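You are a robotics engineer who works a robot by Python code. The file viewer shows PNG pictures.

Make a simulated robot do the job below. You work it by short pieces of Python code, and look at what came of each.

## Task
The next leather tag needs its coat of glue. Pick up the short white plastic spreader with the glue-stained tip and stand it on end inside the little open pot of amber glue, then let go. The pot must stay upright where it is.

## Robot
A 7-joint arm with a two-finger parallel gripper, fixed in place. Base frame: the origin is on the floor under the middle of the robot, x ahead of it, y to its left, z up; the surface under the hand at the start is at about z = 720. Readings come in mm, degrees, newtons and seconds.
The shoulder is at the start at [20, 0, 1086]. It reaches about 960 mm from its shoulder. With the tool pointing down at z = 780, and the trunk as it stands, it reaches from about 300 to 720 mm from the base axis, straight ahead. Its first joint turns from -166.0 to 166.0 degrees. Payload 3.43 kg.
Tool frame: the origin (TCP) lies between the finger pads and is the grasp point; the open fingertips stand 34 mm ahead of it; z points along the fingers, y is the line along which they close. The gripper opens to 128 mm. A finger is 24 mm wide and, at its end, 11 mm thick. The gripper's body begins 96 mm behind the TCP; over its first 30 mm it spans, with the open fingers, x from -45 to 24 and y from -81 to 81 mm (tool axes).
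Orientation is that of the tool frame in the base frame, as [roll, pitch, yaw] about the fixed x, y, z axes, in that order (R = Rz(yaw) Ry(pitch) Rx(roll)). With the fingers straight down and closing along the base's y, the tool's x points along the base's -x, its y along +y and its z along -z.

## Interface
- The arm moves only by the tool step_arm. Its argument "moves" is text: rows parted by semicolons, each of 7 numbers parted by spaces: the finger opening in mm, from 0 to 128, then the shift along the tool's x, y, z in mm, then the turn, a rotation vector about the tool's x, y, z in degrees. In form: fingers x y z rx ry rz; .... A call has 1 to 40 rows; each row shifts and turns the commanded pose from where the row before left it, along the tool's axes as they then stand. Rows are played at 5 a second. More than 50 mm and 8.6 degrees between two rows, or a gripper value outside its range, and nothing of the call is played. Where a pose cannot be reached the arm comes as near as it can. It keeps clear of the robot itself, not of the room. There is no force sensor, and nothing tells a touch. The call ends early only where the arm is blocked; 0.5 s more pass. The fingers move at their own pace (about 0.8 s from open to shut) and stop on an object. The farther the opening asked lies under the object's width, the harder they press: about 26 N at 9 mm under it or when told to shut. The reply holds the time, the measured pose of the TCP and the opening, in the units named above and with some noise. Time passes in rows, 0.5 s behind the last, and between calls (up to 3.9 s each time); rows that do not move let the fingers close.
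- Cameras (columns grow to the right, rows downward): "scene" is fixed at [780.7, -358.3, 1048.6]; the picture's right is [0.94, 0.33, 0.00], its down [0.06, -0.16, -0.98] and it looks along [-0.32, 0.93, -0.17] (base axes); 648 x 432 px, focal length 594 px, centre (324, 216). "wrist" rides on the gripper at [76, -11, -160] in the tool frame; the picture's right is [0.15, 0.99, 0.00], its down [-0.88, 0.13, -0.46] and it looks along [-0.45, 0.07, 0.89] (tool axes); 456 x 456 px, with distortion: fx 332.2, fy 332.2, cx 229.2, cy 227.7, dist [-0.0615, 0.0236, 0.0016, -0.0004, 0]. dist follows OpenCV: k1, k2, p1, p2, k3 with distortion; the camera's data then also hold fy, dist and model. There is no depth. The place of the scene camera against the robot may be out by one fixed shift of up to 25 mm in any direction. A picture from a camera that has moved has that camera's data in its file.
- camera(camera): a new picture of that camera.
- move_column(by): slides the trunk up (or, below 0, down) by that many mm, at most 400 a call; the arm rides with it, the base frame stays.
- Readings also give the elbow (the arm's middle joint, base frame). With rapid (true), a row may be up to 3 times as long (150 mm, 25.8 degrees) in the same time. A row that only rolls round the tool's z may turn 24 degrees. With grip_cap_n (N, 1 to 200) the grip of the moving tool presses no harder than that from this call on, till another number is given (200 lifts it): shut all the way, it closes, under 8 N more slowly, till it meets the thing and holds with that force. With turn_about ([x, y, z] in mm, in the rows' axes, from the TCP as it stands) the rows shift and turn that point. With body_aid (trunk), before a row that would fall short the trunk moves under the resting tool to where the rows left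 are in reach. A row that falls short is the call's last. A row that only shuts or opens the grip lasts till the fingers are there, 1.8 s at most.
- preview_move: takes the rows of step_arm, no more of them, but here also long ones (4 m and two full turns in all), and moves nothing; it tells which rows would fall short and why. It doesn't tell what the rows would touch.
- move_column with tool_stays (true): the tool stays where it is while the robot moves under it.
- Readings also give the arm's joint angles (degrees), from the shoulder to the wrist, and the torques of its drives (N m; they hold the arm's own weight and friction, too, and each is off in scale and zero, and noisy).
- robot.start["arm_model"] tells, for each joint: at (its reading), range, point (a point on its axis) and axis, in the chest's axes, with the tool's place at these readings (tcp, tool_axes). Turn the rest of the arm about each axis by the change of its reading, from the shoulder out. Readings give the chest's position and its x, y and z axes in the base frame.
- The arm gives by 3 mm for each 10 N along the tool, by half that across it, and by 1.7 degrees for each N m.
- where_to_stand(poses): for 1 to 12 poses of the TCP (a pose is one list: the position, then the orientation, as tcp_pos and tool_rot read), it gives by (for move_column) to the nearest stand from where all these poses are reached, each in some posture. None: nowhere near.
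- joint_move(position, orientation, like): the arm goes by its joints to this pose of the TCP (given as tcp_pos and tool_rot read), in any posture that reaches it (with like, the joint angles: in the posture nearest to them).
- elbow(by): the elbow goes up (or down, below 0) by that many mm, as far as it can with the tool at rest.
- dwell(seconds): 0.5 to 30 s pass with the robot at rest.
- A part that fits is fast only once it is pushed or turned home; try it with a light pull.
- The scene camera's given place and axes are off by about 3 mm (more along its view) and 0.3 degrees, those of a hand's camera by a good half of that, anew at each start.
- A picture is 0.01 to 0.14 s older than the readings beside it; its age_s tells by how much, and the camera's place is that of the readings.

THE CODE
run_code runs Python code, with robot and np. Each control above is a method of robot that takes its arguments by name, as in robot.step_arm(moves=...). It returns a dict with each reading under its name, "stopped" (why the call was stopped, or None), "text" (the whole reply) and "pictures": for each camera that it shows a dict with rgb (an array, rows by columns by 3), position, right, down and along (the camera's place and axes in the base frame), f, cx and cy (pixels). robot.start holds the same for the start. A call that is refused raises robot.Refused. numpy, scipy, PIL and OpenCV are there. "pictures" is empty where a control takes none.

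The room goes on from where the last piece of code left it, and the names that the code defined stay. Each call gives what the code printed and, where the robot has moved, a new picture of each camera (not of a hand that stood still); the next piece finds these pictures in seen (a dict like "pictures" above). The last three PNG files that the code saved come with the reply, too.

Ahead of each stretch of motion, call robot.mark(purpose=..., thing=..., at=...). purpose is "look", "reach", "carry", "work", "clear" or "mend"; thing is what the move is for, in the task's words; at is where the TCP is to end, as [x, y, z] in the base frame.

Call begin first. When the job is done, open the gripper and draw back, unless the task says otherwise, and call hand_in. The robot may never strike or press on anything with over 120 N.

Request:
begin()

```text
The code runs in /workdir/runs/start0.
time: 0.0
tcp_pos: [387.6, 162.8, 1074.3]
tool_rot: [179.9, 0.0, -179.9]
grip_width: 127.9
joint angles: [-20.5, 5.3, 3.7, 109.8, -0.4, 64.9, 24.4]
joint torques: [-0.71, -9.18, -0.85, -7.13, 0.1, 0.01, -0.01]
elbow: [83.6, 25.9, 1440.5]
trunk travel left (down, up): [-150.0, 174.0]
chest position: [-0.7, -0.3, 1086.1]
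chest axes: [[1.0, -0.0002, 0.0], [0.0002, 1.0, 0.0], [0.0, 0.0, 1.0]]
at 0 s; pictures: scene, wrist
```

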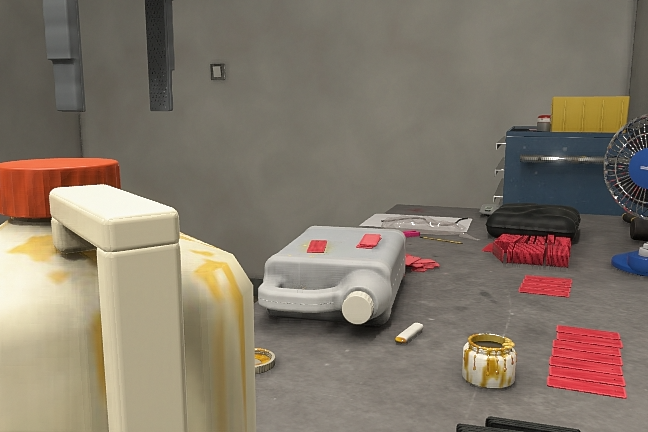

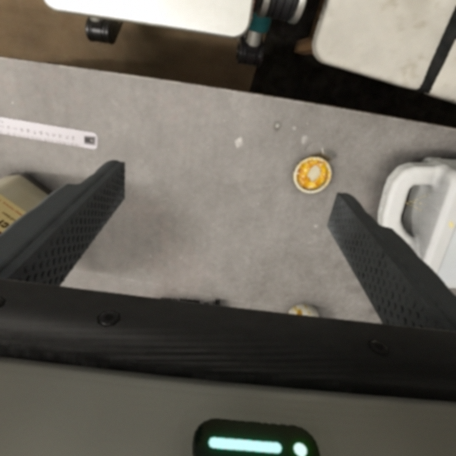

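```python
import cv2
from PIL import Image
s=robot.start
for k,v in s.items():
    if k not in('pictures',): print(k, v)
for c,p in s['pictures'].items():
    print(c,{k:v for k,v in p.items() if k!='rgb'})
im=s['pictures']['scene']['rgb']
Image.fromarray(im[290:410,370:550]).resize((1260,840),Image.BICUBIC).save('a.png')
Image.fromarray(im).resize((1296,864),Image.BICUBIC).save('b.png')
Image.fromarray(s['pictures']['wrist']['rgb']).resize((912,912),Image.BICUBIC).save('c.png')
```

```text
stopped None
text time: 0.0
tcp_pos: [387.6, 162.8, 1074.3]
tool_rot: [179.9, 0.0, -179.9]
grip_width: 127.9
joint angles: [-20.5, 5.3, 3.7, 109.8, -0.4, 64.9, 24.4]
joint torques: [-0.71, -9.18, -0.85, -7.13, 0.1, 0.01, -0.01]
elbow: [83.6, 25.9, 1440.5]
trunk travel left (down, up): [-150.0, 174.0]
chest position: [-0.7, -0.3, 1086.1]
chest axes: [[1.0, -0.0002, 0.0], [0.0002, 1.0, 0.0], [0.0, 0.0, 1.0]]
time 0.0
tcp_pos [387.6, 162.8, 1074.3]
tool_rot [179.9, 0.0, -179.9]
grip_width 127.9
joint angles [-20.5, 5.3, 3.7, 109.8, -0.4, 64.9, 24.4]
joint torques [-0.71, -9.18, -0.85, -7.13, 0.1, 0.01, -0.01]
elbow [83.6, 25.9, 1440.5]
trunk travel left (down, up) [-150.0, 174.0]
chest position [-0.7, -0.3, 1086.1]
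chest axes [[1.0, -0.0002, 0.0], [0.0002, 1.0, 0.0], [0.0, 0.0, 1.0]]
arm_model {'at': [-20.49, 5.32, 3.74, 109.78, -0.38, 64.91, 24.38], 'range': [[-164.0, 164.0], [-84.0, 118.0], [-147.0, 147.0], [2.0, 147.0], [-164.0, 164.0], [-115.0, 115.0], [-172.0, 172.0]], 'point': [[20.0, 0.0, -150.0], [20.0, 0.0, 0.0], [29.4, 3.5, 107.5], [84.0, 26.4, 355.1], [190.4, 74.4, 340.2], [386.7, 163.3, 239.3], [386.7, 163.3, 169.3]], 'axis': [[0.0, 0.0, -1.0], [-0.35, 0.9367, 0.0], [0.0869, 0.0325, 0.9957], [-0.4101, 0.912, 0.006], [0.8249, 0.3737, -0.424], [-0.4127, 0.9109, 0.0], [0.0, 0.0, -1.0]], 'slides': [False, False, False, False, False, False, False], 'tcp': [386.7, 163.3, -11.7], 'tool_axes': [[-1.0, 0.0001, 0.0], [0.0001, 1.0, 0.0], [0.0, 0.0, -1.0]]}
scene {'position': array([ 780.7, -358.3, 1048.6]), 'right': array([0.9441, 0.3296, 0.    ]), 'down': array([ 0.057 , -0.1634, -0.9849]), 'along': array([-0.3247,  0.9299, -0.1731]), 'f': 593.5, 'cx': 324.0, 'cy': 216.0, 'age_s': 0.103}
wrist {'position': array([ 309.4,  149.8, 1235.6]), 'right': array([-1.461e-01,  9.893e-01,  7.000e-04]), 'down': array([0.8809, 0.1298, 0.4551]), 'along': array([ 0.4501,  0.067 , -0.8904]), 'f': 332.2, 'cx': 229.2, 'cy': 227.7, 'fy': 332.2, 'dist': array([-0.0615,  0.0236,  0.0016, -0.0004,  0.    ]), 'model': 'radial', 'age_s': 0.127}
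at 0 s; pictures: a.png, b.png, c.png
```

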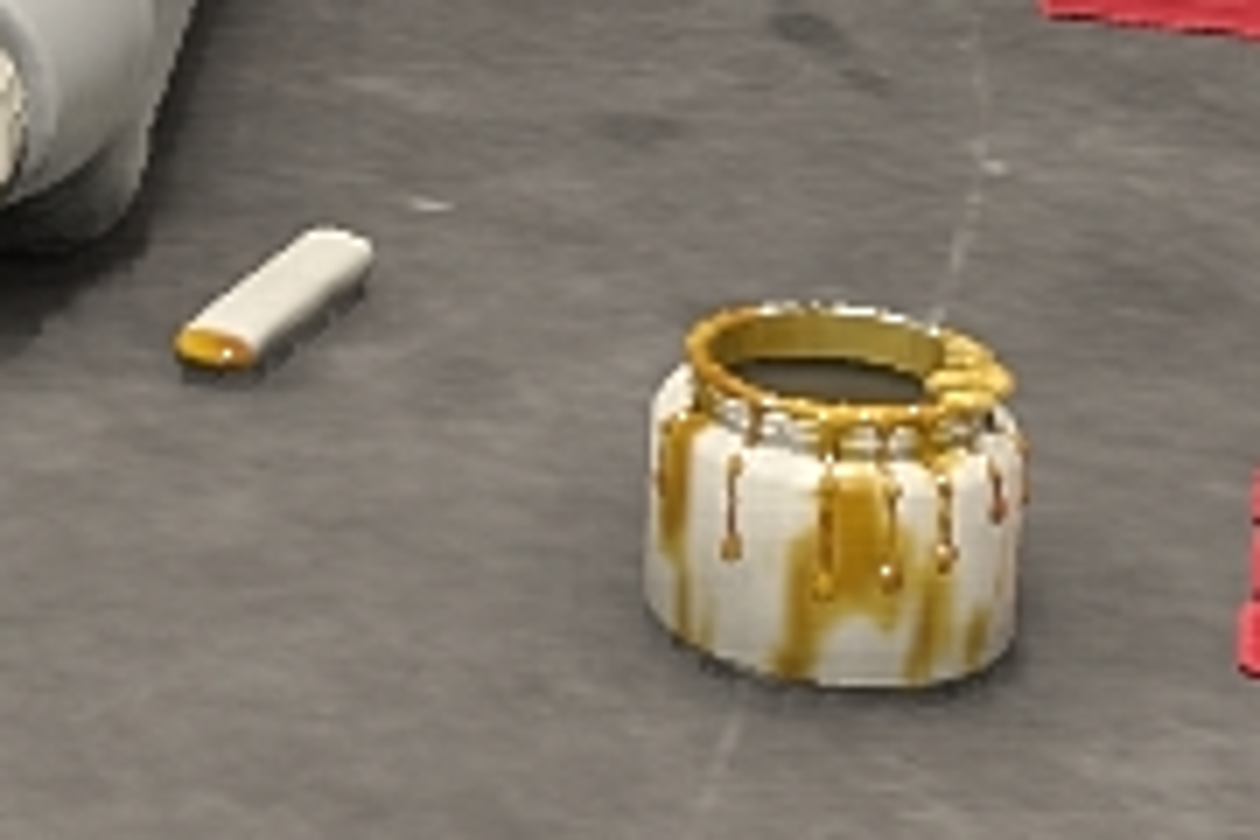

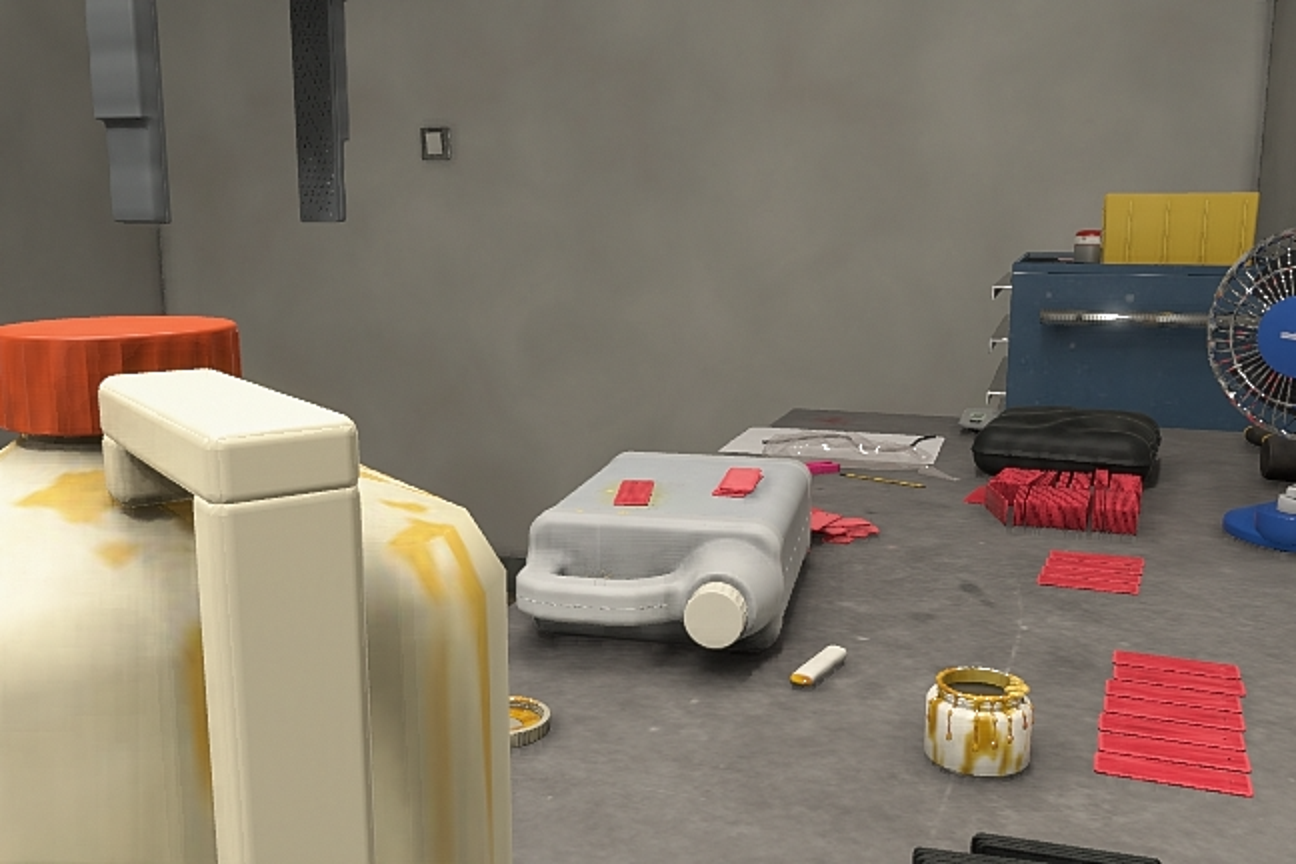

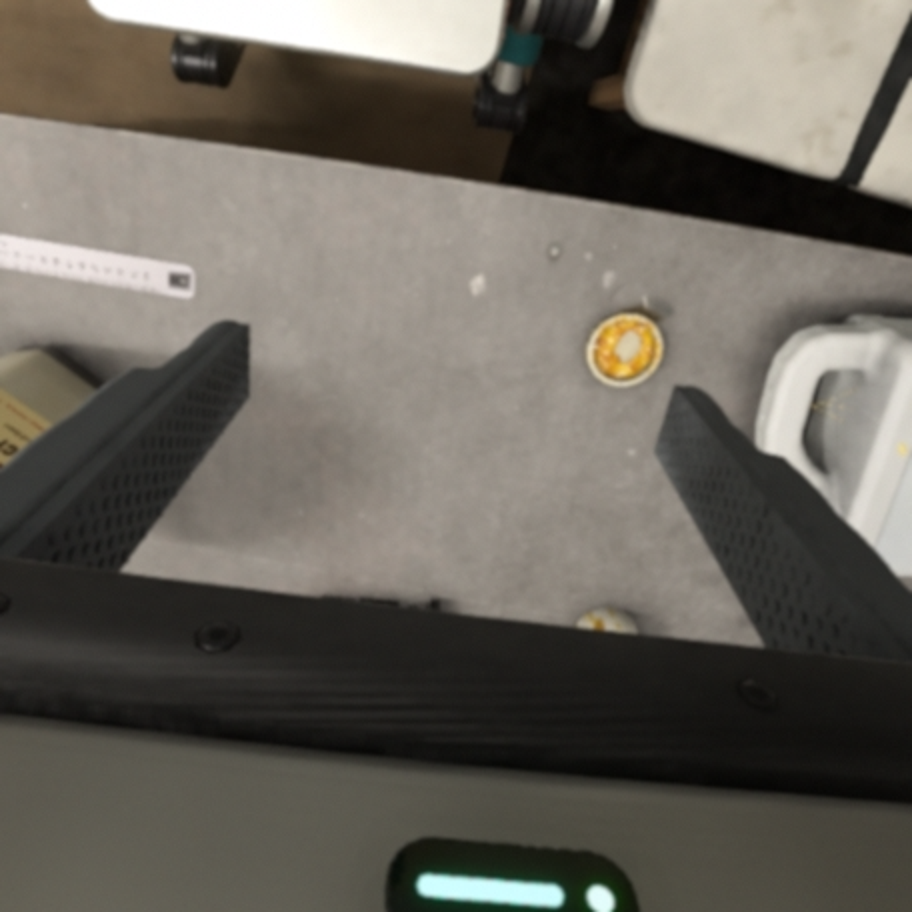

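```python
from scipy.spatial.transform import Rotation as Rot
def ray(p,u,v):
    if 'dist' in p:
        K=np.array([[p['f'],0,p['cx']],[0,p['fy'],p['cy']],[0,0,1]])
        x,y=cv2.undistortPoints(np.array([[[u,v]]],float),K,np.array(p['dist'])).ravel()
    else:
        x=(u-p['cx'])/p['f'];y=(v-p['cy'])/p['f']
    d=np.array(p['along'])+x*np.array(p['right'])+y*np.array(p['down'])
    return np.array(p['position'],float),d/np.linalg.norm(d)
def onz(p,u,v,z):
    o,d=ray(p,u,v);return o+d*(z-o[2])/d[2]
def proj(p,X):
    X=np.atleast_2d(X)-np.array(p['position'])
    c=np.stack([X@p['right'],X@p['down'],X@p['along']],1)
    K=np.array([[p['f'],0,p['cx']],[0,p.get('fy',p['f']),p['cy']],[0,0,1]])
    return cv2.projectPoints(c,np.zeros(3),np.zeros(3),K,np.array(p.get('dist',np.zeros(5)),float))[0].reshape(-1,2)
def tri(rs):
    A=np.zeros((3,3));b=np.zeros(3)
    for o,d in rs:
        M=np.eye(3)-np.outer(d,d);A+=M;b+=M@o
    X=np.linalg.solve(A,b)
    return X,[np.linalg.norm(np.cross(X-o,d)) for o,d in rs]
S0=s['pictures']['scene'];W0=s['pictures']['wrist']
for n,(u,v) in dict(tip=(400,340),end=(418,325),potbase_front=(490,388),potL=(462,376),potR=(515,378),lid=(254,360),cap=(358,308),jugcorner=(385,324)).items():
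    print(n,onz(S0,u,v,720).round(1),onz(S0,u,v,727).round(1))
print('lid w',onz(W0,312.5,174.5,720),onz(W0,312.5,174.5,730))
print('pot w',onz(W0,303,304,720))
print('fingers',proj(S0,[[387.6,162.8-64-5,1074.3-34],[387.6,162.8+64+5,1074.3-34]]))
print(proj(W0,[[387.6-12,162.8-64,1074.3-34],[387.6-12,162.8+64,1074.3-34],[387.6+12,162.8-64,1074.3-34],[387.6+12,162.8+64,1074.3-34]]))
Image.fromarray(im[0:130,20:200]).resize((1080,780),Image.BICUBIC).save('a.png')
Image.fromarray(im[320:400,230:310]).resize((800,800),Image.BICUBIC).save('b.png')
```

```text
tip [614.3 455.2 720. ] [617.8 437.9 727. ]
end [627.8 525.5 720. ] [631.1 506.7 727. ]
potbase_front [749.1 340.2 720. ] [749.8 325.4 727. ]
potL [713.4 362.8 720. ] [714.8 347.4 727. ]
potR [776.8 378.8 720. ] [776.8 363.1 727. ]
lid [444.  320.6 720. ] [451.2 306.2 727. ]
cap [516.6 573.2 720. ] [522.3 553.3 727. ]
jugcorner [578.  512.8 720. ] [582.4 494.3 727. ]
lid w [454.50056408 308.01000647 720.        ] [451.68635609 304.94154242 730.        ]
pot w [717.01725162 358.61120162 720.        ]
fingers [[ 84.09425146 120.83724762]
 [169.34144041 119.10951373]]
[[129.99113027 166.55974894]
 [334.00202334 195.27053408]
 [129.40189925 202.64670337]
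 [323.77455002 228.60232716]]
at 0 s; pictures: a.png, b.png
```

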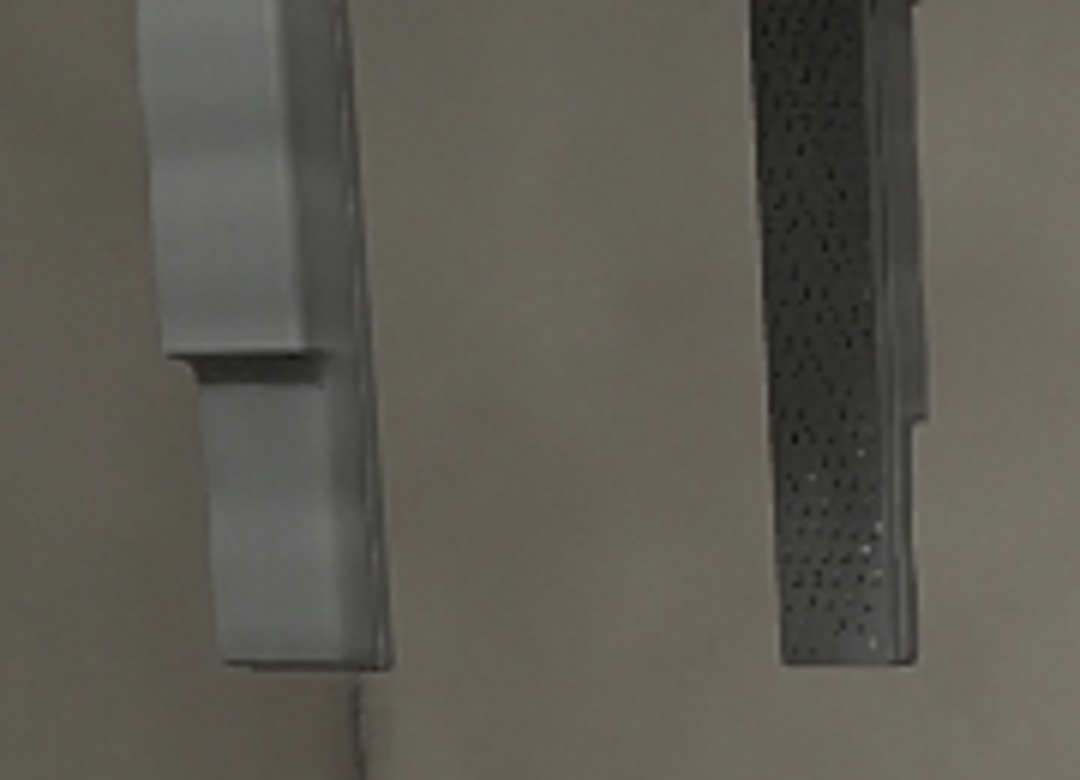

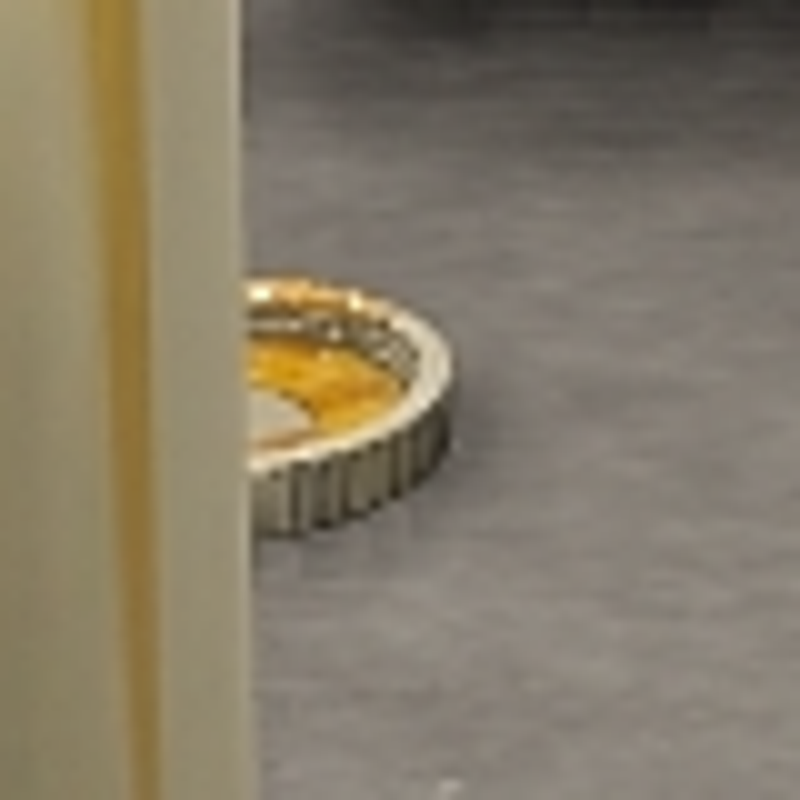

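```python
from scipy.optimize import least_squares
T=np.array([387.2,163.0,1074.3]);zt=T[2]-34
P3=np.array([[T[0]-12,T[1]-75,zt],[T[0]+12,T[1]-75,zt],[T[0]+12,T[1]-64,zt],[T[0]-12,T[1]+64,zt],[T[0]+12,T[1]+64,zt],[T[0]+12,T[1]+75,zt]])
P2=np.array([[56.7,110.2],[77.5,110.3],[85.5,111],[150.3,110.7],[168,110.7],[172.8,110.5]])
def sh(p,d):
    q=dict(p);q['position']=np.array(p['position'])+d;return q
def res(x):
    q=sh(S0,x[:3])
    r=list((proj(q,P3)-P2).ravel())
    lid=np.array([x[3],x[4],x[5]])
    r+=list((proj(W0,lid)-[312.5,174.8]).ravel())
    # lid rim top: rightmost and top/bottom
    a=np.linspace(0,2*np.pi,361);C=lid+np.stack([x[6]*np.cos(a),x[6]*np.sin(a),0*a],1)
    c=proj(q,C);r+=[c[:,0].max()-275.5,c[:,1].min()-347.8,c[:,1].max()-367.3]
    c=proj(W0,C);r+=[c[:,0].max()-c[:,0].min()-38.5]
    r+=[(x[5]-730)/5]
    return r
o=least_squares(res,[0,0,0,450,305,730,28]);print(o.x.round(1),np.round(o.fun,1))
S=sh(S0,o.x[:3]);dS=o.x[:3]
for n,(u,v) in dict(tip=(400,341),end=(419,326),potbase_front=(490,388),potL=(462,376),potR=(515,378),jugcorner=(385,324)).items():
    print(n,onz(S,u,v,720).round(1),onz(S,u,v,727).round(1))
Image.fromarray(im[310:356,385:435]).resize((1000,920),Image.BICUBIC).save('a.png')
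```

```text
[-6.000e-01  1.540e+01 -9.500e+00  4.537e+02  3.063e+02  7.281e+02
  3.100e+01] [-0.7  0.2  0.1  0.1  0.9 -0.6 -0.8 -0.  -0.  -0.   0.8  0.2  0.2  0.6
 -0.5 -0.   0.2  0.3 -0.4]
tip [619.2 443.5 720. ] [622.7 426.3 727. ]
end [633.8 511.8 720. ] [637. 493. 727.]
potbase_front [749.4 335.6 720. ] [750.  320.7 727. ]
potL [714.7 357.4 720. ] [716.2 342.1 727. ]
potR [776.2 373.  720. ] [776.3 357.3 727. ]
jugcorner [583.2 503.2 720. ] [587.6 484.7 727. ]
at 0 s; pictures: a.png
```

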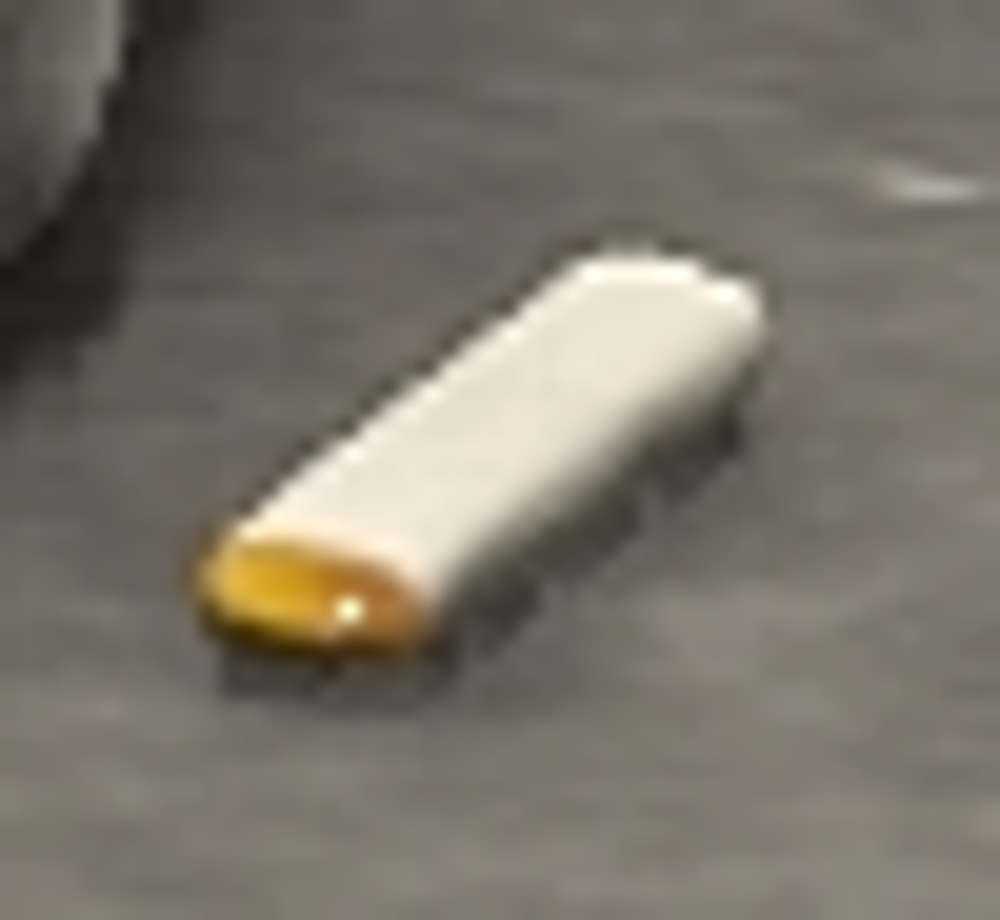

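```python
def Rfrom(z,y):
    z=np.array(z,float);z/=np.linalg.norm(z);y=np.array(y,float);y-=z*(y@z);y/=np.linalg.norm(y)
    return np.stack([np.cross(y,z),y,z],1)
def eul(R): return Rot.from_matrix(R).as_euler('xyz',degrees=True)
def Re(e): return Rot.from_euler('xyz',e,degrees=True).as_matrix()
ax=np.array([0.22,0.975,0]);ax/=np.linalg.norm(ax);wv=np.array([ax[1],-ax[0],0]);Z=np.array([0,0,1.])
for off in (0,25):
  for th in (-20,0,10,15,20,25,30,40):
    t=np.radians(th);z=ax*np.sin(t)-Z*np.cos(t)
    R=Rfrom(z,-wv)
    p=np.array([629,465,726.])+ax*off-z*26
    r=robot.where_to_stand(poses=[list(p)+list(eul(R))])
    w=p-251*z
    print(off,th,R[:,0].round(2),round(np.hypot(w[0]-20,w[1])),round(w[2]),r['text'][:200].replace('\n',' | '))
```

```text
0 -20 [-0.21 -0.92  0.34] 841 986 by: None
0 0 [-0.22 -0.98 -0.  ] 766 1003 by: None
0 10 [-0.22 -0.96 -0.17] 730 999 by: None
0 15 [-0.21 -0.94 -0.26] 713 994 by: None
0 20 [-0.21 -0.92 -0.34] 696 986 by: None
0 25 [-0.2  -0.88 -0.42] 681 977 by: None
0 30 [-0.19 -0.84 -0.5 ] 666 966 by: -100.0
0 40 [-0.17 -0.75 -0.64] 640 938 by: -100.0
25 -20 [-0.21 -0.92  0.34] 861 986 by: None
25 0 [-0.22 -0.98 -0.  ] 786 1003 by: None
25 10 [-0.22 -0.96 -0.17] 749 999 by: None
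25 15 [-0.21 -0.94 -0.26] 731 994 by: None
25 20 [-0.21 -0.92 -0.34] 714 986 by: None
25 25 [-0.2  -0.88 -0.42] 698 977 by: None
25 30 [-0.19 -0.84 -0.5 ] 683 966 by: None
25 40 [-0.17 -0.75 -0.64] 656 938 by: -100.0
at 0 s; pictures: scene, wrist
```

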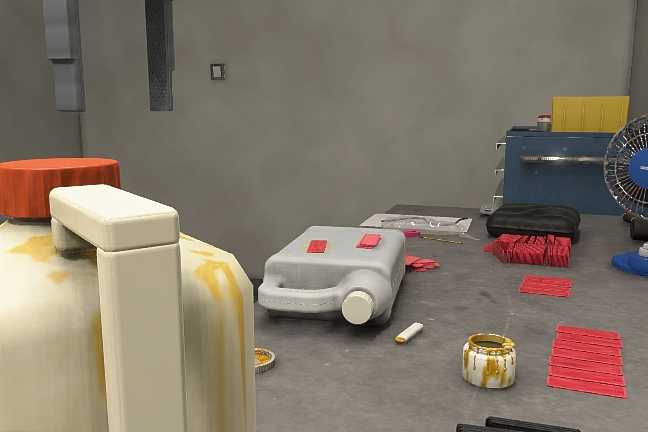

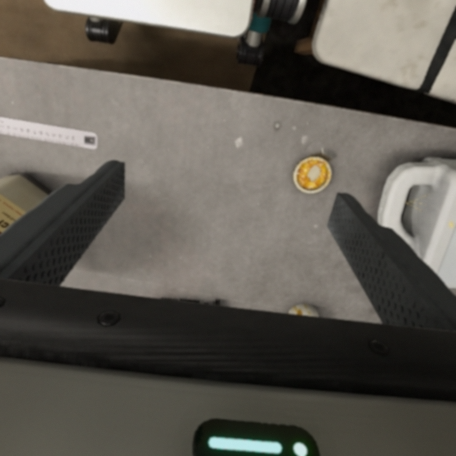

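```python
for n,(u,v,z) in dict(capc=(357,308,768),capR=(373,308,768),neckR=(392,295,768),botcorner=(388,321,724),topfarR=(404,233,816),topfarL=(311,227,816),topnearL=(266,259,816),handleL=(258,297,768),farR=(406,262,768)).items():
    print(n,onz(S,u,v,z).round(0))
print('W handle',onz(W0,378,215,768).round(),onz(W0,400,165,768).round(),onz(W0,425,160,768).round())
print('jug',onz(W0,20,175,725).round(),onz(W0,50,192,725).round(),'black',onz(W0,160,299,740).round(),onz(W0,220,301,740).round(),onz(S,487,420,750).round(),onz(S,487,420,735).round())
print('edge',onz(W0,30,60,720).round(),onz(W0,400,118,720).round(),'ruler',onz(W0,97,141,720).round())
# pot fit
def circ(c,r,n=361):
    a=np.linspace(0,2*np.pi,n);return np.array(c)+np.stack([r*np.cos(a),r*np.sin(a),0*a],1)
def rp(x):
    b=proj(S,circ([x[0],x[1],722],x[2]));t=proj(S,circ([x[0],x[1],x[3]],x[4]))
    return [b[:,0].min()-462.2,b[:,0].max()-515.3,b[:,1].max()-388,t[:,0].min()-468,t[:,1].min()-333.3,t[:,1].max()-350]
o=least_squares(rp,[742,368,32,770,25]);print(o.x.round(1),np.round(o.fun,1))
Image.fromarray(im[215:350,250:440]).resize((1140,810),Image.BICUBIC).save('a.png')

AM=s['arm_model']
def fk(q,chest):
    R=np.eye(3);t=np.zeros(3);pts=[]
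    for i in range(7):
        a=np.array(AM['axis'][i]);a=a/np.linalg.norm(a);p=np.array(AM['point'][i])
        pts.append(R@p+t+chest)
        Ri=Rot.from_rotvec(a*np.radians(q[i]-AM['at'][i])).as_matrix()
        t=R@(p-Ri@p)+t;R=R@Ri
    return R@np.array(AM['tcp'])+t+chest,R@np.array(AM['tool_axes']).T,np.array(pts)
def ik(p,R,chest,q0):
    lo,hi=np.array(AM['range']).T
    def f(q):
        a,b,_=fk(q,chest);return np.r_[a-p,Rot.from_matrix(b.T@R).as_rotvec()*300,(q-q0)*0.005]
    o=least_squares(f,np.clip(q0,lo+.1,hi-.1),bounds=(lo,hi));return o.x,np.linalg.norm(o.fun[:6])
q0=np.array(AM['at'])
for dz in (-100,-130):
  for th in (25,30,35):
    t=np.radians(th);z=ax*np.sin(t)-Z*np.cos(t);R=Rfrom(z,wv)
    p=np.array([627,458,726.])-z*26
    q,e=ik(p,R,np.array([-.7,-.3,1086+dz]),q0);print(dz,th,R[:,0].round(2),q.round(),round(e,1),fk(q,np.array([-.7,-.3,1086+dz]))[2][3].round())
```

```text
capc [561. 425. 768.]
capR [582. 433. 768.]
neckR [594. 500. 768.]
botcorner [587. 507. 724.]
topfarR [563. 732. 816.]
topfarL [379. 730. 816.]
topnearL [403. 466. 816.]
handleL [408. 425. 768.]
farR [574. 704. 768.]
W handle [489. 413. 768.] [407. 418. 768.] [394. 452. 768.]
jug [ 521. -163.  725.] [ 545. -116.  725.] black [729.  80. 740.] [717. 193. 740.] [754. 202. 750.] [753. 230. 735.]
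edge [ 346. -130.  720.] [347. 418. 720.] ruler [450. -37. 720.]
[745.7 362.9  31.1 766.8  26.1] [ 0.   0.   0.  -0.1  0.1 -0.1]
-100 25 [0.2  0.88 0.42] [-32.  67.  -3.  49.  28.  50. 118.] 0.0 [ 313.  180. 1095.]
-100 30 [0.19 0.84 0.5 ] [-30.  64.  -1.  56.  34.  44. 111.] 0.0 [ 315.  168. 1109.]
-100 35 [0.18 0.8  0.57] [-27.  63.   3.  61.  40.  39. 103.] 0.0 [ 320.  152. 1117.]
-130 25 [0.2  0.88 0.42] [-32.  64.  -4.  49.  27.  52. 120.] 0.0 [ 309.  178. 1080.]
-130 30 [0.19 0.84 0.5 ] [-30.  62.  -1.  56.  33.  46. 113.] 0.0 [ 309.  166. 1095.]
-130 35 [0.18 0.8  0.57] [-27.  60.   2.  61.  39.  41. 105.] 0.0 [ 313.  151. 1104.]
at 0 s; pictures: a.png
```

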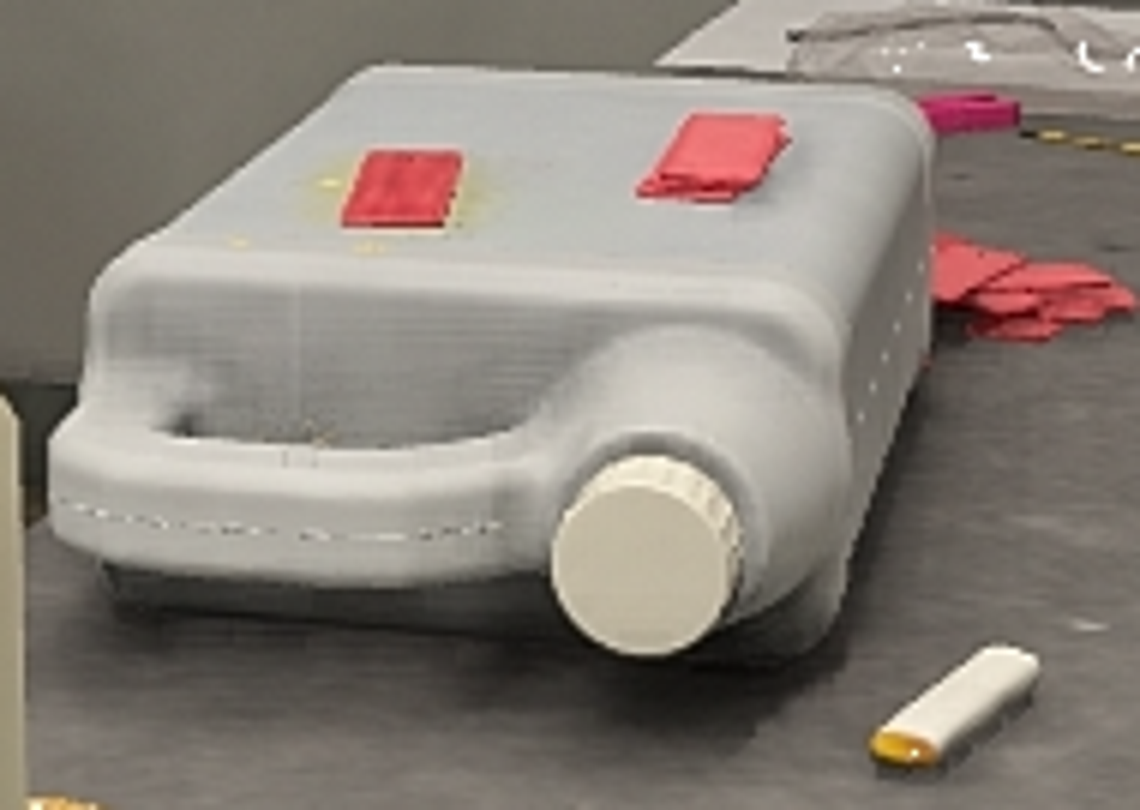

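```python
from scipy.spatial.transform import Slerp, RotationSpline
from scipy.interpolate import CubicSpline, PchipInterpolator
cmd={'p':np.array([387.0,163.0,1074.3]),'R':Re([180,0,180]),'g':128.}
def rows_from(p,R,poses):
    out=[]
    for (p2,R2,g) in poses:
        d=R.T@(p2-p);r=Rot.from_matrix(R.T@R2).as_rotvec(degrees=True)
        out.append([g,*d,*r]);p,R=p2,R2
    return out
def txt(rows): return '; '.join(' '.join('%.3f'%v for v in r) for r in rows)
def path(wps,vmax=36,wmax=7.5,start=None,nmin=3,ease=0.7):
    st=start or cmd
    P=np.array([st['p']]+[w[0] for w in wps],float);Rs=[st['R']]+[w[1] for w in wps];G=[st['g']]+[w[2] for w in wps]
    c=[0]
    for i in range(1,len(P)):
        c.append(c[-1]+max(np.linalg.norm(P[i]-P[i-1])/vmax,np.degrees(Rot.from_matrix(Rs[i-1].T@Rs[i]).magnitude())/wmax,1e-3))
    c=np.array(c);fp=PchipInterpolator(c,P);fg=PchipInterpolator(c,G)
    rv=np.array([Rot.from_matrix(Rs[0].T@R).as_rotvec() for R in Rs]);fr=PchipInterpolator(c,rv)
    n=max(nmin,int(np.ceil(c[-1])))
    while True:
        u=np.arange(1,n+1)/n;u=(u-ease*0.6*np.sin(2*np.pi*u)/(2*np.pi))*c[-1]
        poses=[(fp(x),Rs[0]@Rot.from_rotvec(fr(x)).as_matrix(),float(np.clip(fg(x),0,128))) for x in u]
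        rows=np.array(rows_from(st['p'],st['R'],poses))
        if np.linalg.norm(rows[:,1:4],axis=1).max()<=min(49,vmax*1.35) and np.linalg.norm(rows[:,4:],axis=1).max()<=8.4: return poses
        n+=1
log=[]
def play(poses,**kw):
    r=robot.step_arm(moves=txt(rows_from(cmd['p'],cmd['R'],poses)),**kw)
    cmd['p'],cmd['R'],cmd['g']=poses[-1]
    print(r['text']);print('cmd',cmd['p'].round(1),eul(cmd['R']).round(1),'err',(np.array(r['tcp_pos'])-cmd['p']).round(1),Rot.from_matrix(Re(r['tool_rot'])@cmd['R'].T).as_rotvec(degrees=True).round(2))
    log.append(r);return r
def Rtilt(az,th):
    a=np.array([np.cos(np.radians(az)),np.sin(np.radians(az)),0]);t=np.radians(th)
    return Rfrom(a*np.sin(t)-Z*np.cos(t),[a[1],-a[0],0])
R1=Rtilt(78,30);G1=np.array([627,458,726.])-R1[:,2]*26
H1=G1-R1[:,2]*110
R2=Rtilt(65,30);G2=np.array([545,255,726.])-R2[:,2]*26
R3=Rtilt(65,-20);G3=np.array([558,283,726.])-R3[:,2]*28
R4=Rtilt(30,70);G4=np.array([745,363,787.])-R4[:,2]*28
seq=[(H1,R1,60),(G1,R1,40),(G1-R1[:,2]*40,R1,40),(G2+Z*30,R2,40),(G2,R2,40),(G3,R3,40),(G3+Z*80,R3,40),(G4+Z*70,R4,40),(G4,R4,40)]
print(robot.preview_move(moves=txt(rows_from(cmd['p'],cmd['R'],seq)))['text'])
for dz in (0,-100):
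    q=q0
    for p,R,g in seq:
        ch=np.array([-.7,-.3,1086+dz]);q,e=ik(p,R,ch,q);print(dz,p.round(),q.round(),round(e,1),fk(q,ch)[2][3].round())
```

```text
every row is in reach
0 [613. 391. 844.] [-26.  59.  -0.  68.  38.  41. 100.] 0.0 [ 314.  141. 1242.]
0 [624. 445. 749.] [-30.  76.  -1.  50.  38.  40. 105.] 0.0 [ 330.  176. 1141.]
0 [620. 426. 783.] [-28.  69.  -1.  58.  38.  39. 103.] 0.0 [ 327.  164. 1182.]
0 [540. 243. 779.] [  2.  52.  22. 104.  41.  11.  85.] 0.0 [ 324.    3. 1281.]
0 [540. 243. 749.] [  3.  57.  24. 103.  40.   8.  83.] 0.0 [ 339.   -4. 1256.]
0 [562. 292. 752.] [-38.  80. -16.  39.   5.  79. 146.] 0.0 [ 311.  212. 1116.]
0 [562. 292. 832.] [-38.  71. -16.  43.   4.  84. 145.] 0.0 [ 302.  210. 1170.]
0 [722. 350. 867.] [-17.  62.  12.  87.  -6. -37. 172.] 0.0 [ 337.  102. 1225.]
0 [722. 350. 797.] [-17.  71.  12.  81.  -7. -41. 172.] 0.0 [ 354.  110. 1169.]
-100 [613. 391. 844.] [-27.  50.  -2.  67.  34.  49. 108.] 0.0 [ 288.  133. 1188.]
-100 [624. 445. 749.] [-30.  65.  -2.  55.  35.  45. 110.] 0.0 [ 315.  169. 1107.]
-100 [620. 426. 783.] [-29.  59.  -2.  60.  35.  46. 109.] 0.0 [ 307.  156. 1141.]
-100 [540. 243. 779.] [-10.  37.   7. 106.  48.  25.  88.] 0.0 [ 260.   46. 1252.]
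-100 [540. 243. 749.] [ -8.  41.  10. 106.  50.  21.  84.] 0.0 [ 278.   41. 1235.]
-100 [562. 292. 752.] [-41.  70. -25.  43.  12.  86. 141.] 0.0 [ 292.  219. 1076.]
-100 [562. 292. 832.] [-41.  65. -26.  40.  11.  94. 140.] 0.0 [ 286.  211. 1107.]
-100 [722. 350. 867.] [-16.  50.  13.  90.  -4. -29. 172.] 0.0 [ 303.   89. 1192.]
-100 [722. 350. 797.] [-16.  58.  13.  88.  -5. -35. 172.] 0.0 [ 328.   98. 1147.]
at 0 s; pictures: scene, wrist
```

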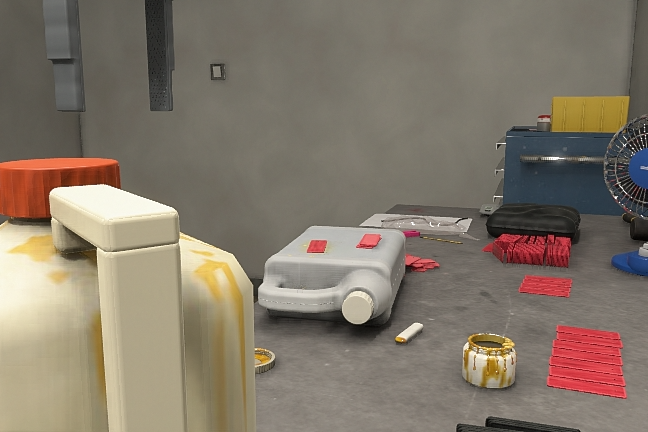

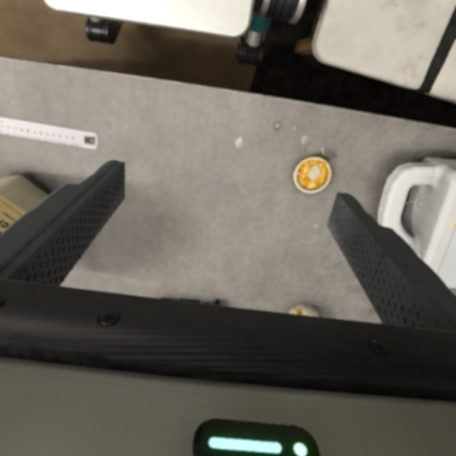

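```python
ch=np.array([-.7,-.3,1086.])
def sim(q,st,wps,ch=ch,verbose=True):
    ps=path(wps,start=st);Q=[];E=[]
    for p,R,g in ps:
        q,e=ik(p,R,ch,q);Q.append(q);E.append(e)
    Q=np.array(Q)
    if verbose: print(len(ps),'end',q.round(),'maxstep',np.abs(np.diff(Q,axis=0)).max(0).round(),'err',round(max(E),1),'elbow',fk(q,ch)[2][3].round())
    return q,{'p':ps[-1][0],'R':ps[-1][1],'g':ps[-1][2]}
for az2 in (65,78):
 for az4 in (30,45,55):
    print('--',az2,az4)
    R2=Rtilt(az2,30);G2=np.array([535,245,726.])-R2[:,2]*26
    a2=np.array([np.cos(np.radians(az2)),np.sin(np.radians(az2)),0])
    R3=Rtilt(az2,-20);G3=np.array([535,245,726.])+a2*30-R3[:,2]*28
    R4=Rtilt(az4,70);G4=np.array([745,363,787.])-R4[:,2]*28
    q,st=sim(q0,cmd,[(H1,R1,60),(G1,R1,40)],verbose=False)
    q,st=sim(q,st,[(G1-R1[:,2]*40,R1,40),(G2+Z*30,R2,40),(G2,R2,40)],verbose=False)
    q,st=sim(q,st,[(G3,R3,40)])
    q,st=sim(q,st,[(G3+Z*50,R3,40),(G4+Z*70,R4,40),(G4,R4,40)])
```

```text
-- 65 30
9 end [-44.  78. -32.  47.  21.  76. 139.] maxstep [11.  5. 11.  9.  6. 10. 12.] err 0.0 elbow [ 289.  237. 1128.]
31 end [  5.  83.  47.  81.  -5. -38. 132.] maxstep [12.  5. 18.  5. 10. 13.  7.] err 0.0 elbow [ 381.   -4. 1104.]
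-- 65 45
9 end [-44.  78. -32.  47.  21.  76. 139.] maxstep [11.  5. 11.  9.  6. 10. 12.] err 0.0 elbow [ 289.  237. 1128.]
30 end [ 20. 104.  76.  76.   6. -13.  78.] maxstep [15.  9. 22.  4. 10. 11. 13.] err 0.0 elbow [356. -89. 989.]
-- 65 55
9 end [-44.  78. -32.  47.  21.  76. 139.] maxstep [11.  5. 11.  9.  6. 10. 12.] err 0.0 elbow [ 289.  237. 1128.]
30 end [  5.  81.  35.  68. 101.  26.  20.] maxstep [ 9.  4. 12.  4. 10.  7. 16.] err 0.0 elbow [ 380.  -11. 1111.]
-- 78 30
9 end [-48.  75. -31.  55.  18.  69. 128.] maxstep [ 9.  4.  8.  7.  6.  8. 11.] err 0.0 elbow [ 271.  252. 1150.]
32 end [  6.  85.  50.  81.  -5. -38. 128.] maxstep [13.  5. 19.  4. 10. 13.  6.] err 0.0 elbow [ 381.  -14. 1094.]
-- 78 45
9 end [-48.  75. -31.  55.  18.  69. 128.] maxstep [ 9.  4.  8.  7.  6.  8. 11.] err 0.0 elbow [ 271.  252. 1150.]
31 end [ 21. 105.  77.  76.   8. -14.  74.] maxstep [15.  9. 22.  3. 10. 11. 12.] err 0.0 elbow [355. -90. 985.]
-- 78 55
9 end [-48.  75. -31.  55.  18.  69. 128.] maxstep [ 9.  4.  8.  7.  6.  8. 11.] err 0.0 elbow [ 271.  252. 1150.]
30 end [ 6. 82. 38. 68. 99. 25. 19.] maxstep [ 8.  5. 11.  3.  9.  6. 14.] err 0.0 elbow [ 380.  -19. 1106.]
at 0 s; pictures: none, as the robot has not moved
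```

```python
robot.mark(purpose="reach",thing="white plastic spreader",at=[float(v) for v in G1.round()])
H0=G1-R1[:,2]*150
ps=path([(H0,R1,50)])
print(len(ps),robot.preview_move(moves=txt(rows_from(cmd['p'],cmd['R'],ps)))['text'])
r=play(ps)
```

```text
18 every row is in reach
time: 4.2
tcp_pos: [609.9, 372.9, 878.3]
tool_rot: [-179.9, -30.1, 78.0]
grip_width: 50.1
joint angles: [-25.1, 53.6, -2.2, 72.1, 39.6, 42.9, 99.0]
joint torques: [-0.18, -19.66, -0.31, -7.15, 0.61, -0.14, -0.04]
elbow: [302.1, 131.2, 1271.3]
joints allow a turn about the tool's z of: [80.0, -330.0]
trunk travel left (down, up): [-150.0, 174.0]
chest position: [-0.7, -0.3, 1086.1]
chest axes: [[1.0, 0.0, 0.0], [0.0, 1.0, 0.0], [0.0, 0.0, 1.0]]
cmd [608.7 371.9 878.4] [180. -30.  78.] err [ 1.2  1.  -0.1] [0.12 0.06 0.05]
at 4 s; pictures: scene, wrist
```

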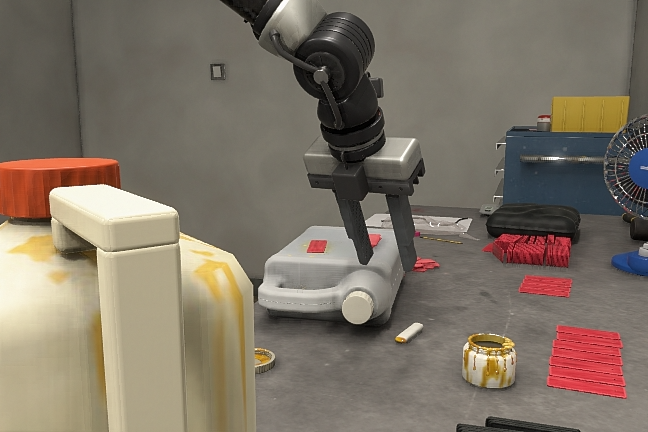

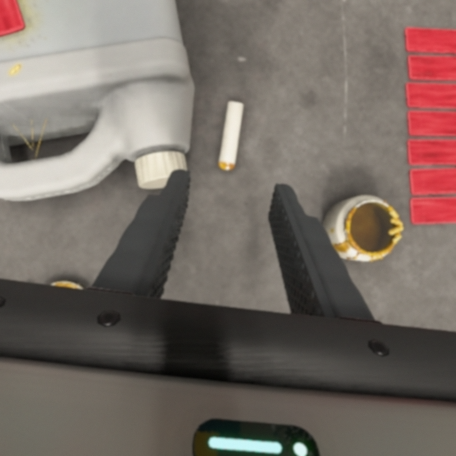

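```python
W1=seen['wrist'];S1=seen['scene']
print({k:v for k,v in W1.items() if k!='rgb'})
def crop(p,u0,v0,u1,v1,k,name,pts=None,lines=None):
    a=np.array(Image.fromarray(p['rgb'][v0:v1,u0:u1]).resize(((u1-u0)*k,(v1-v0)*k),Image.BICUBIC))
    off=0.5 if 'dist' in p else 0.0
    f=lambda x:np.round(((np.array(x)+off-[u0,v0])*k)).astype(np.int32)
    for l in (lines or []): cv2.polylines(a,[f(l)],False,(0,255,0),1)
    for x in (pts if pts is not None else []): cv2.drawMarker(a,tuple(int(v) for v in f(x)),(255,0,255),cv2.MARKER_CROSS,9,1)
    Image.fromarray(a).save(name)
crop(W1,160,45,320,215,6,'a.png')
crop(W1,310,180,420,280,9,'b.png')
crop(S1,330,215,450,355,7,'c.png')
```

```text
{'position': array([ 592.8,  360.6, 1053.6]), 'right': array([ 0.9944, -0.078 ,  0.0712]), 'down': array([-0.075 , -0.9961, -0.0448]), 'along': array([ 0.0743,  0.0392, -0.9964]), 'f': 332.2, 'cx': 229.2, 'cy': 227.7, 'fy': 332.2, 'dist': array([-0.0615,  0.0236,  0.0016, -0.0004,  0.    ]), 'model': 'radial', 'age_s': 0.107}
at 4 s; pictures: a.png, b.png, c.png
```

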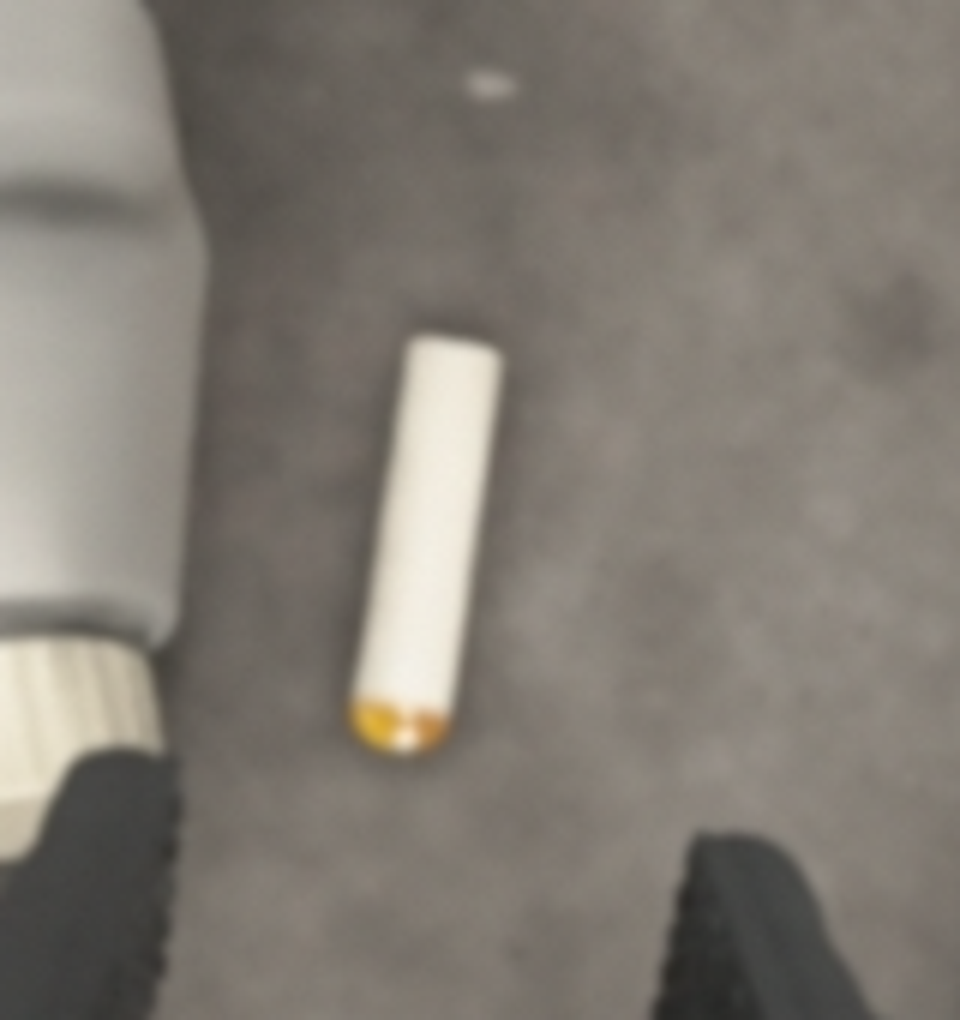

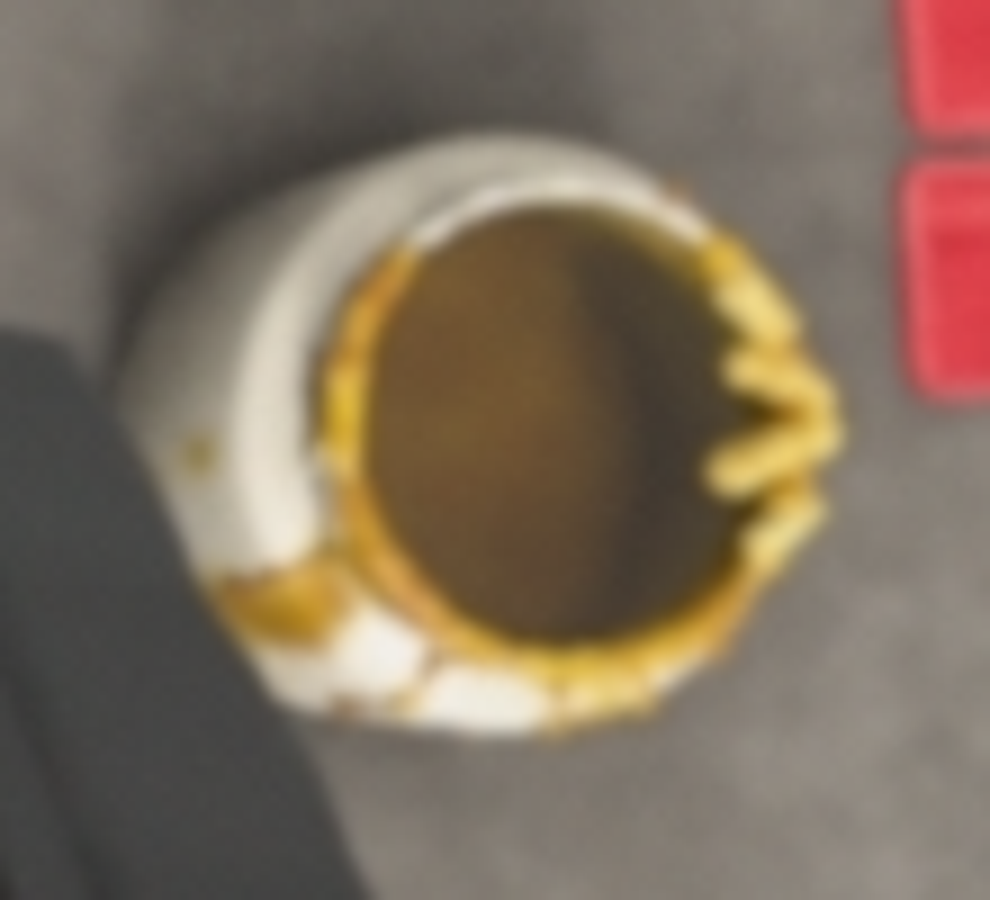

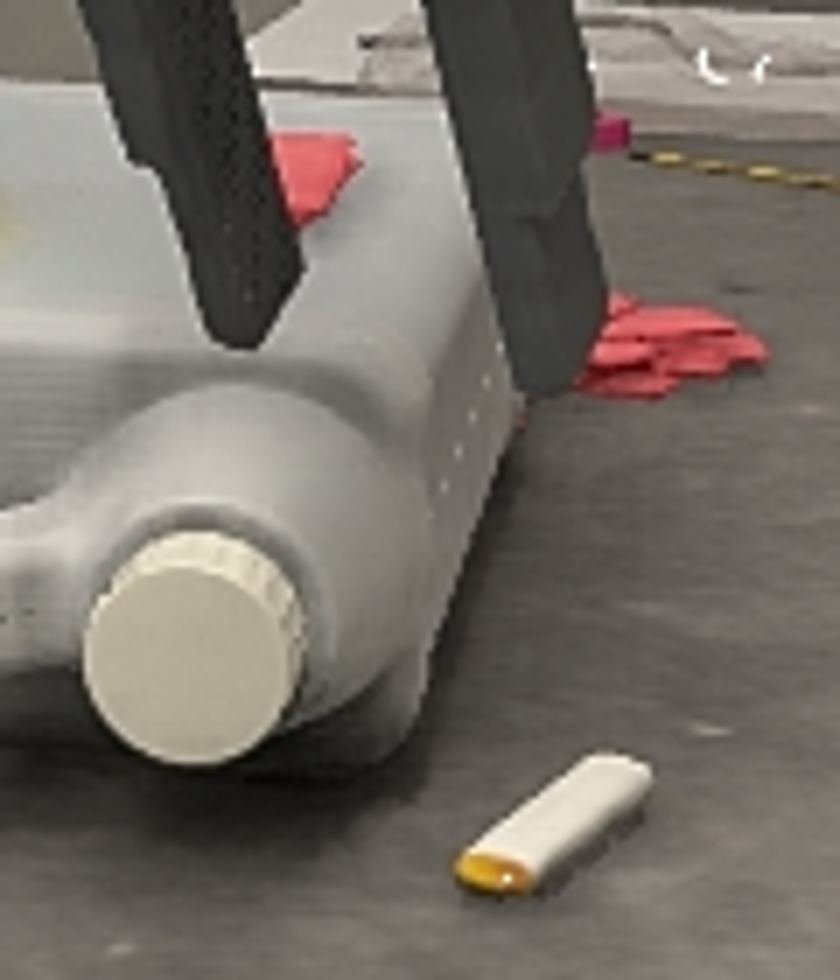

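```python
def pose(r): return np.array(r['tcp_pos'],float),Re(r['tool_rot'])
def camtool(W,r):
    p,R=pose(r);return R.T@(W['position']-p),R.T@np.stack([W['right'],W['down'],W['along']],1)
print(camtool(W0,s),camtool(W1,log[-1]),sep='\n')
p1,Rm1=pose(log[-1]);p0,Rm0=pose(s)
def tp(p,R,X): return p+np.atleast_2d(X)@R.T
print('w1 corners',proj(W1,tp(p1,Rm1,[[12,-25,34],[12,25,34]])))
print('s1 corners',proj(S,tp(p1,Rm1,[[-12,-25,34],[12,-25,34],[-12,25,34],[-12,36,34],[12,36,34]])))
print('speck',tri([ray(W1,240.8,58.7),ray(S,431.4,319.3)]))
print('glue edge top',tri([ray(W1,160+403/6-.5,45+703/6-.5),ray(S,385+322/20,310+548/20)]))
print('end top',tri([ray(W1,160+456/6-.5,45+340/6-.5),ray(S,385+675/20,310+265/20)]))
for n,(u,v) in dict(endL=(408,337),endR=(503,348),tipL=(353,700),tipR=(452,712),tip=(398,753)).items(): print(n,onz(W1,160+u/6-.5,45+v/6-.5,725).round(1))
for n,(u,v) in dict(cap1=(148,650),cap2=(165,745),neck1=(178,625),neck2=(208,255)).items(): print(n,onz(W1,160+u/6-.5,45+v/6-.5,768).round(1))
for n,(u,v) in dict(L=(372,425),T=(560,208),B=(570,645),blob=(705,472),oL=(322,420),oT=(560,178),oB=(570,680)).items(): print(n,onz(W1,310+u/9-.5,180+v/9-.5,767).round(1))
crop(W0,100,140,360,250,5,'a.png',pts=proj(W0,tp(p0,Rm0,[[12,-64,34],[12,64,34],[-12,-64,34],[-12,64,34],[12,-75,34],[12,75,34]])))
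crop(W1,150,150,320,250,7,'b.png',pts=proj(W1,tp(p1,Rm1,[[12,-25,34],[12,25,34],[-12,-25,34],[-12,25,34],[12,-36,34],[12,36,34]])))
crop(S1,340,225,430,285,12,'c.png',pts=proj(S,tp(p1,Rm1,[[12,-25,34],[12,25,34],[-12,-25,34],[-12,25,34],[-12,-36,34],[12,36,34],[-12,36,34]])))
```

```text
(array([  78.22257016,  -12.58195446, -161.32220535]), array([[ 0.14437312, -0.8811252 , -0.45021625],
       [ 0.9895532 ,  0.12905645,  0.06466018],
       [ 0.0010271 , -0.45487545,  0.89051421]]))
(array([  74.43014493,  -14.4473298 , -159.45287137]), array([[ 0.14856819, -0.87890374, -0.45316774],
       [ 0.98889225,  0.13294072,  0.06607775],
       [ 0.0020983 , -0.45793256,  0.88889978]]))
w1 corners [[197.15205889 169.42606913]
 [278.39873769 181.23741791]]
s1 corners [[367.96778707 264.65525714]
 [375.21413327 252.47151944]
 [403.41443279 269.92915899]
 [411.53955985 271.13804976]
 [418.1976281  258.32221359]]
speck (array([645.11864216, 551.85827681, 718.05116859]), [np.float64(0.9954753443013961), np.float64(0.9954753443014861)])
glue edge top (array([620.61081483, 439.69091703, 726.88450819]), [np.float64(0.8298922011782633), np.float64(0.8298922011783084)])
end top (array([634.31326116, 501.12789236, 727.96271444]), [np.float64(0.814428815423443), np.float64(0.8144288154237783)])
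endL [625.7 503.  725. ]
endR [641.8 500.3 725. ]
tipL [611.6 440.9 725. ]
tipR [628.1 437.9 725. ]
tip [618.5 431.5 725. ]
cap1 [580.1 439.6 768. ]
cap2 [581.6 425.5 768. ]
neck1 [584.7 443.  768. ]
neck2 [592.9 498.4 768. ]
L [723.3 364.6 767. ]
T [745.3 385.  767. ]
B [741.9 341.1 767. ]
blob [758.  357.3 767. ]
oL [718.2 365.5 767. ]
oT [745.6 388.  767. ]
oB [741.6 337.7 767. ]
at 4 s; pictures: a.png, b.png, c.png
```

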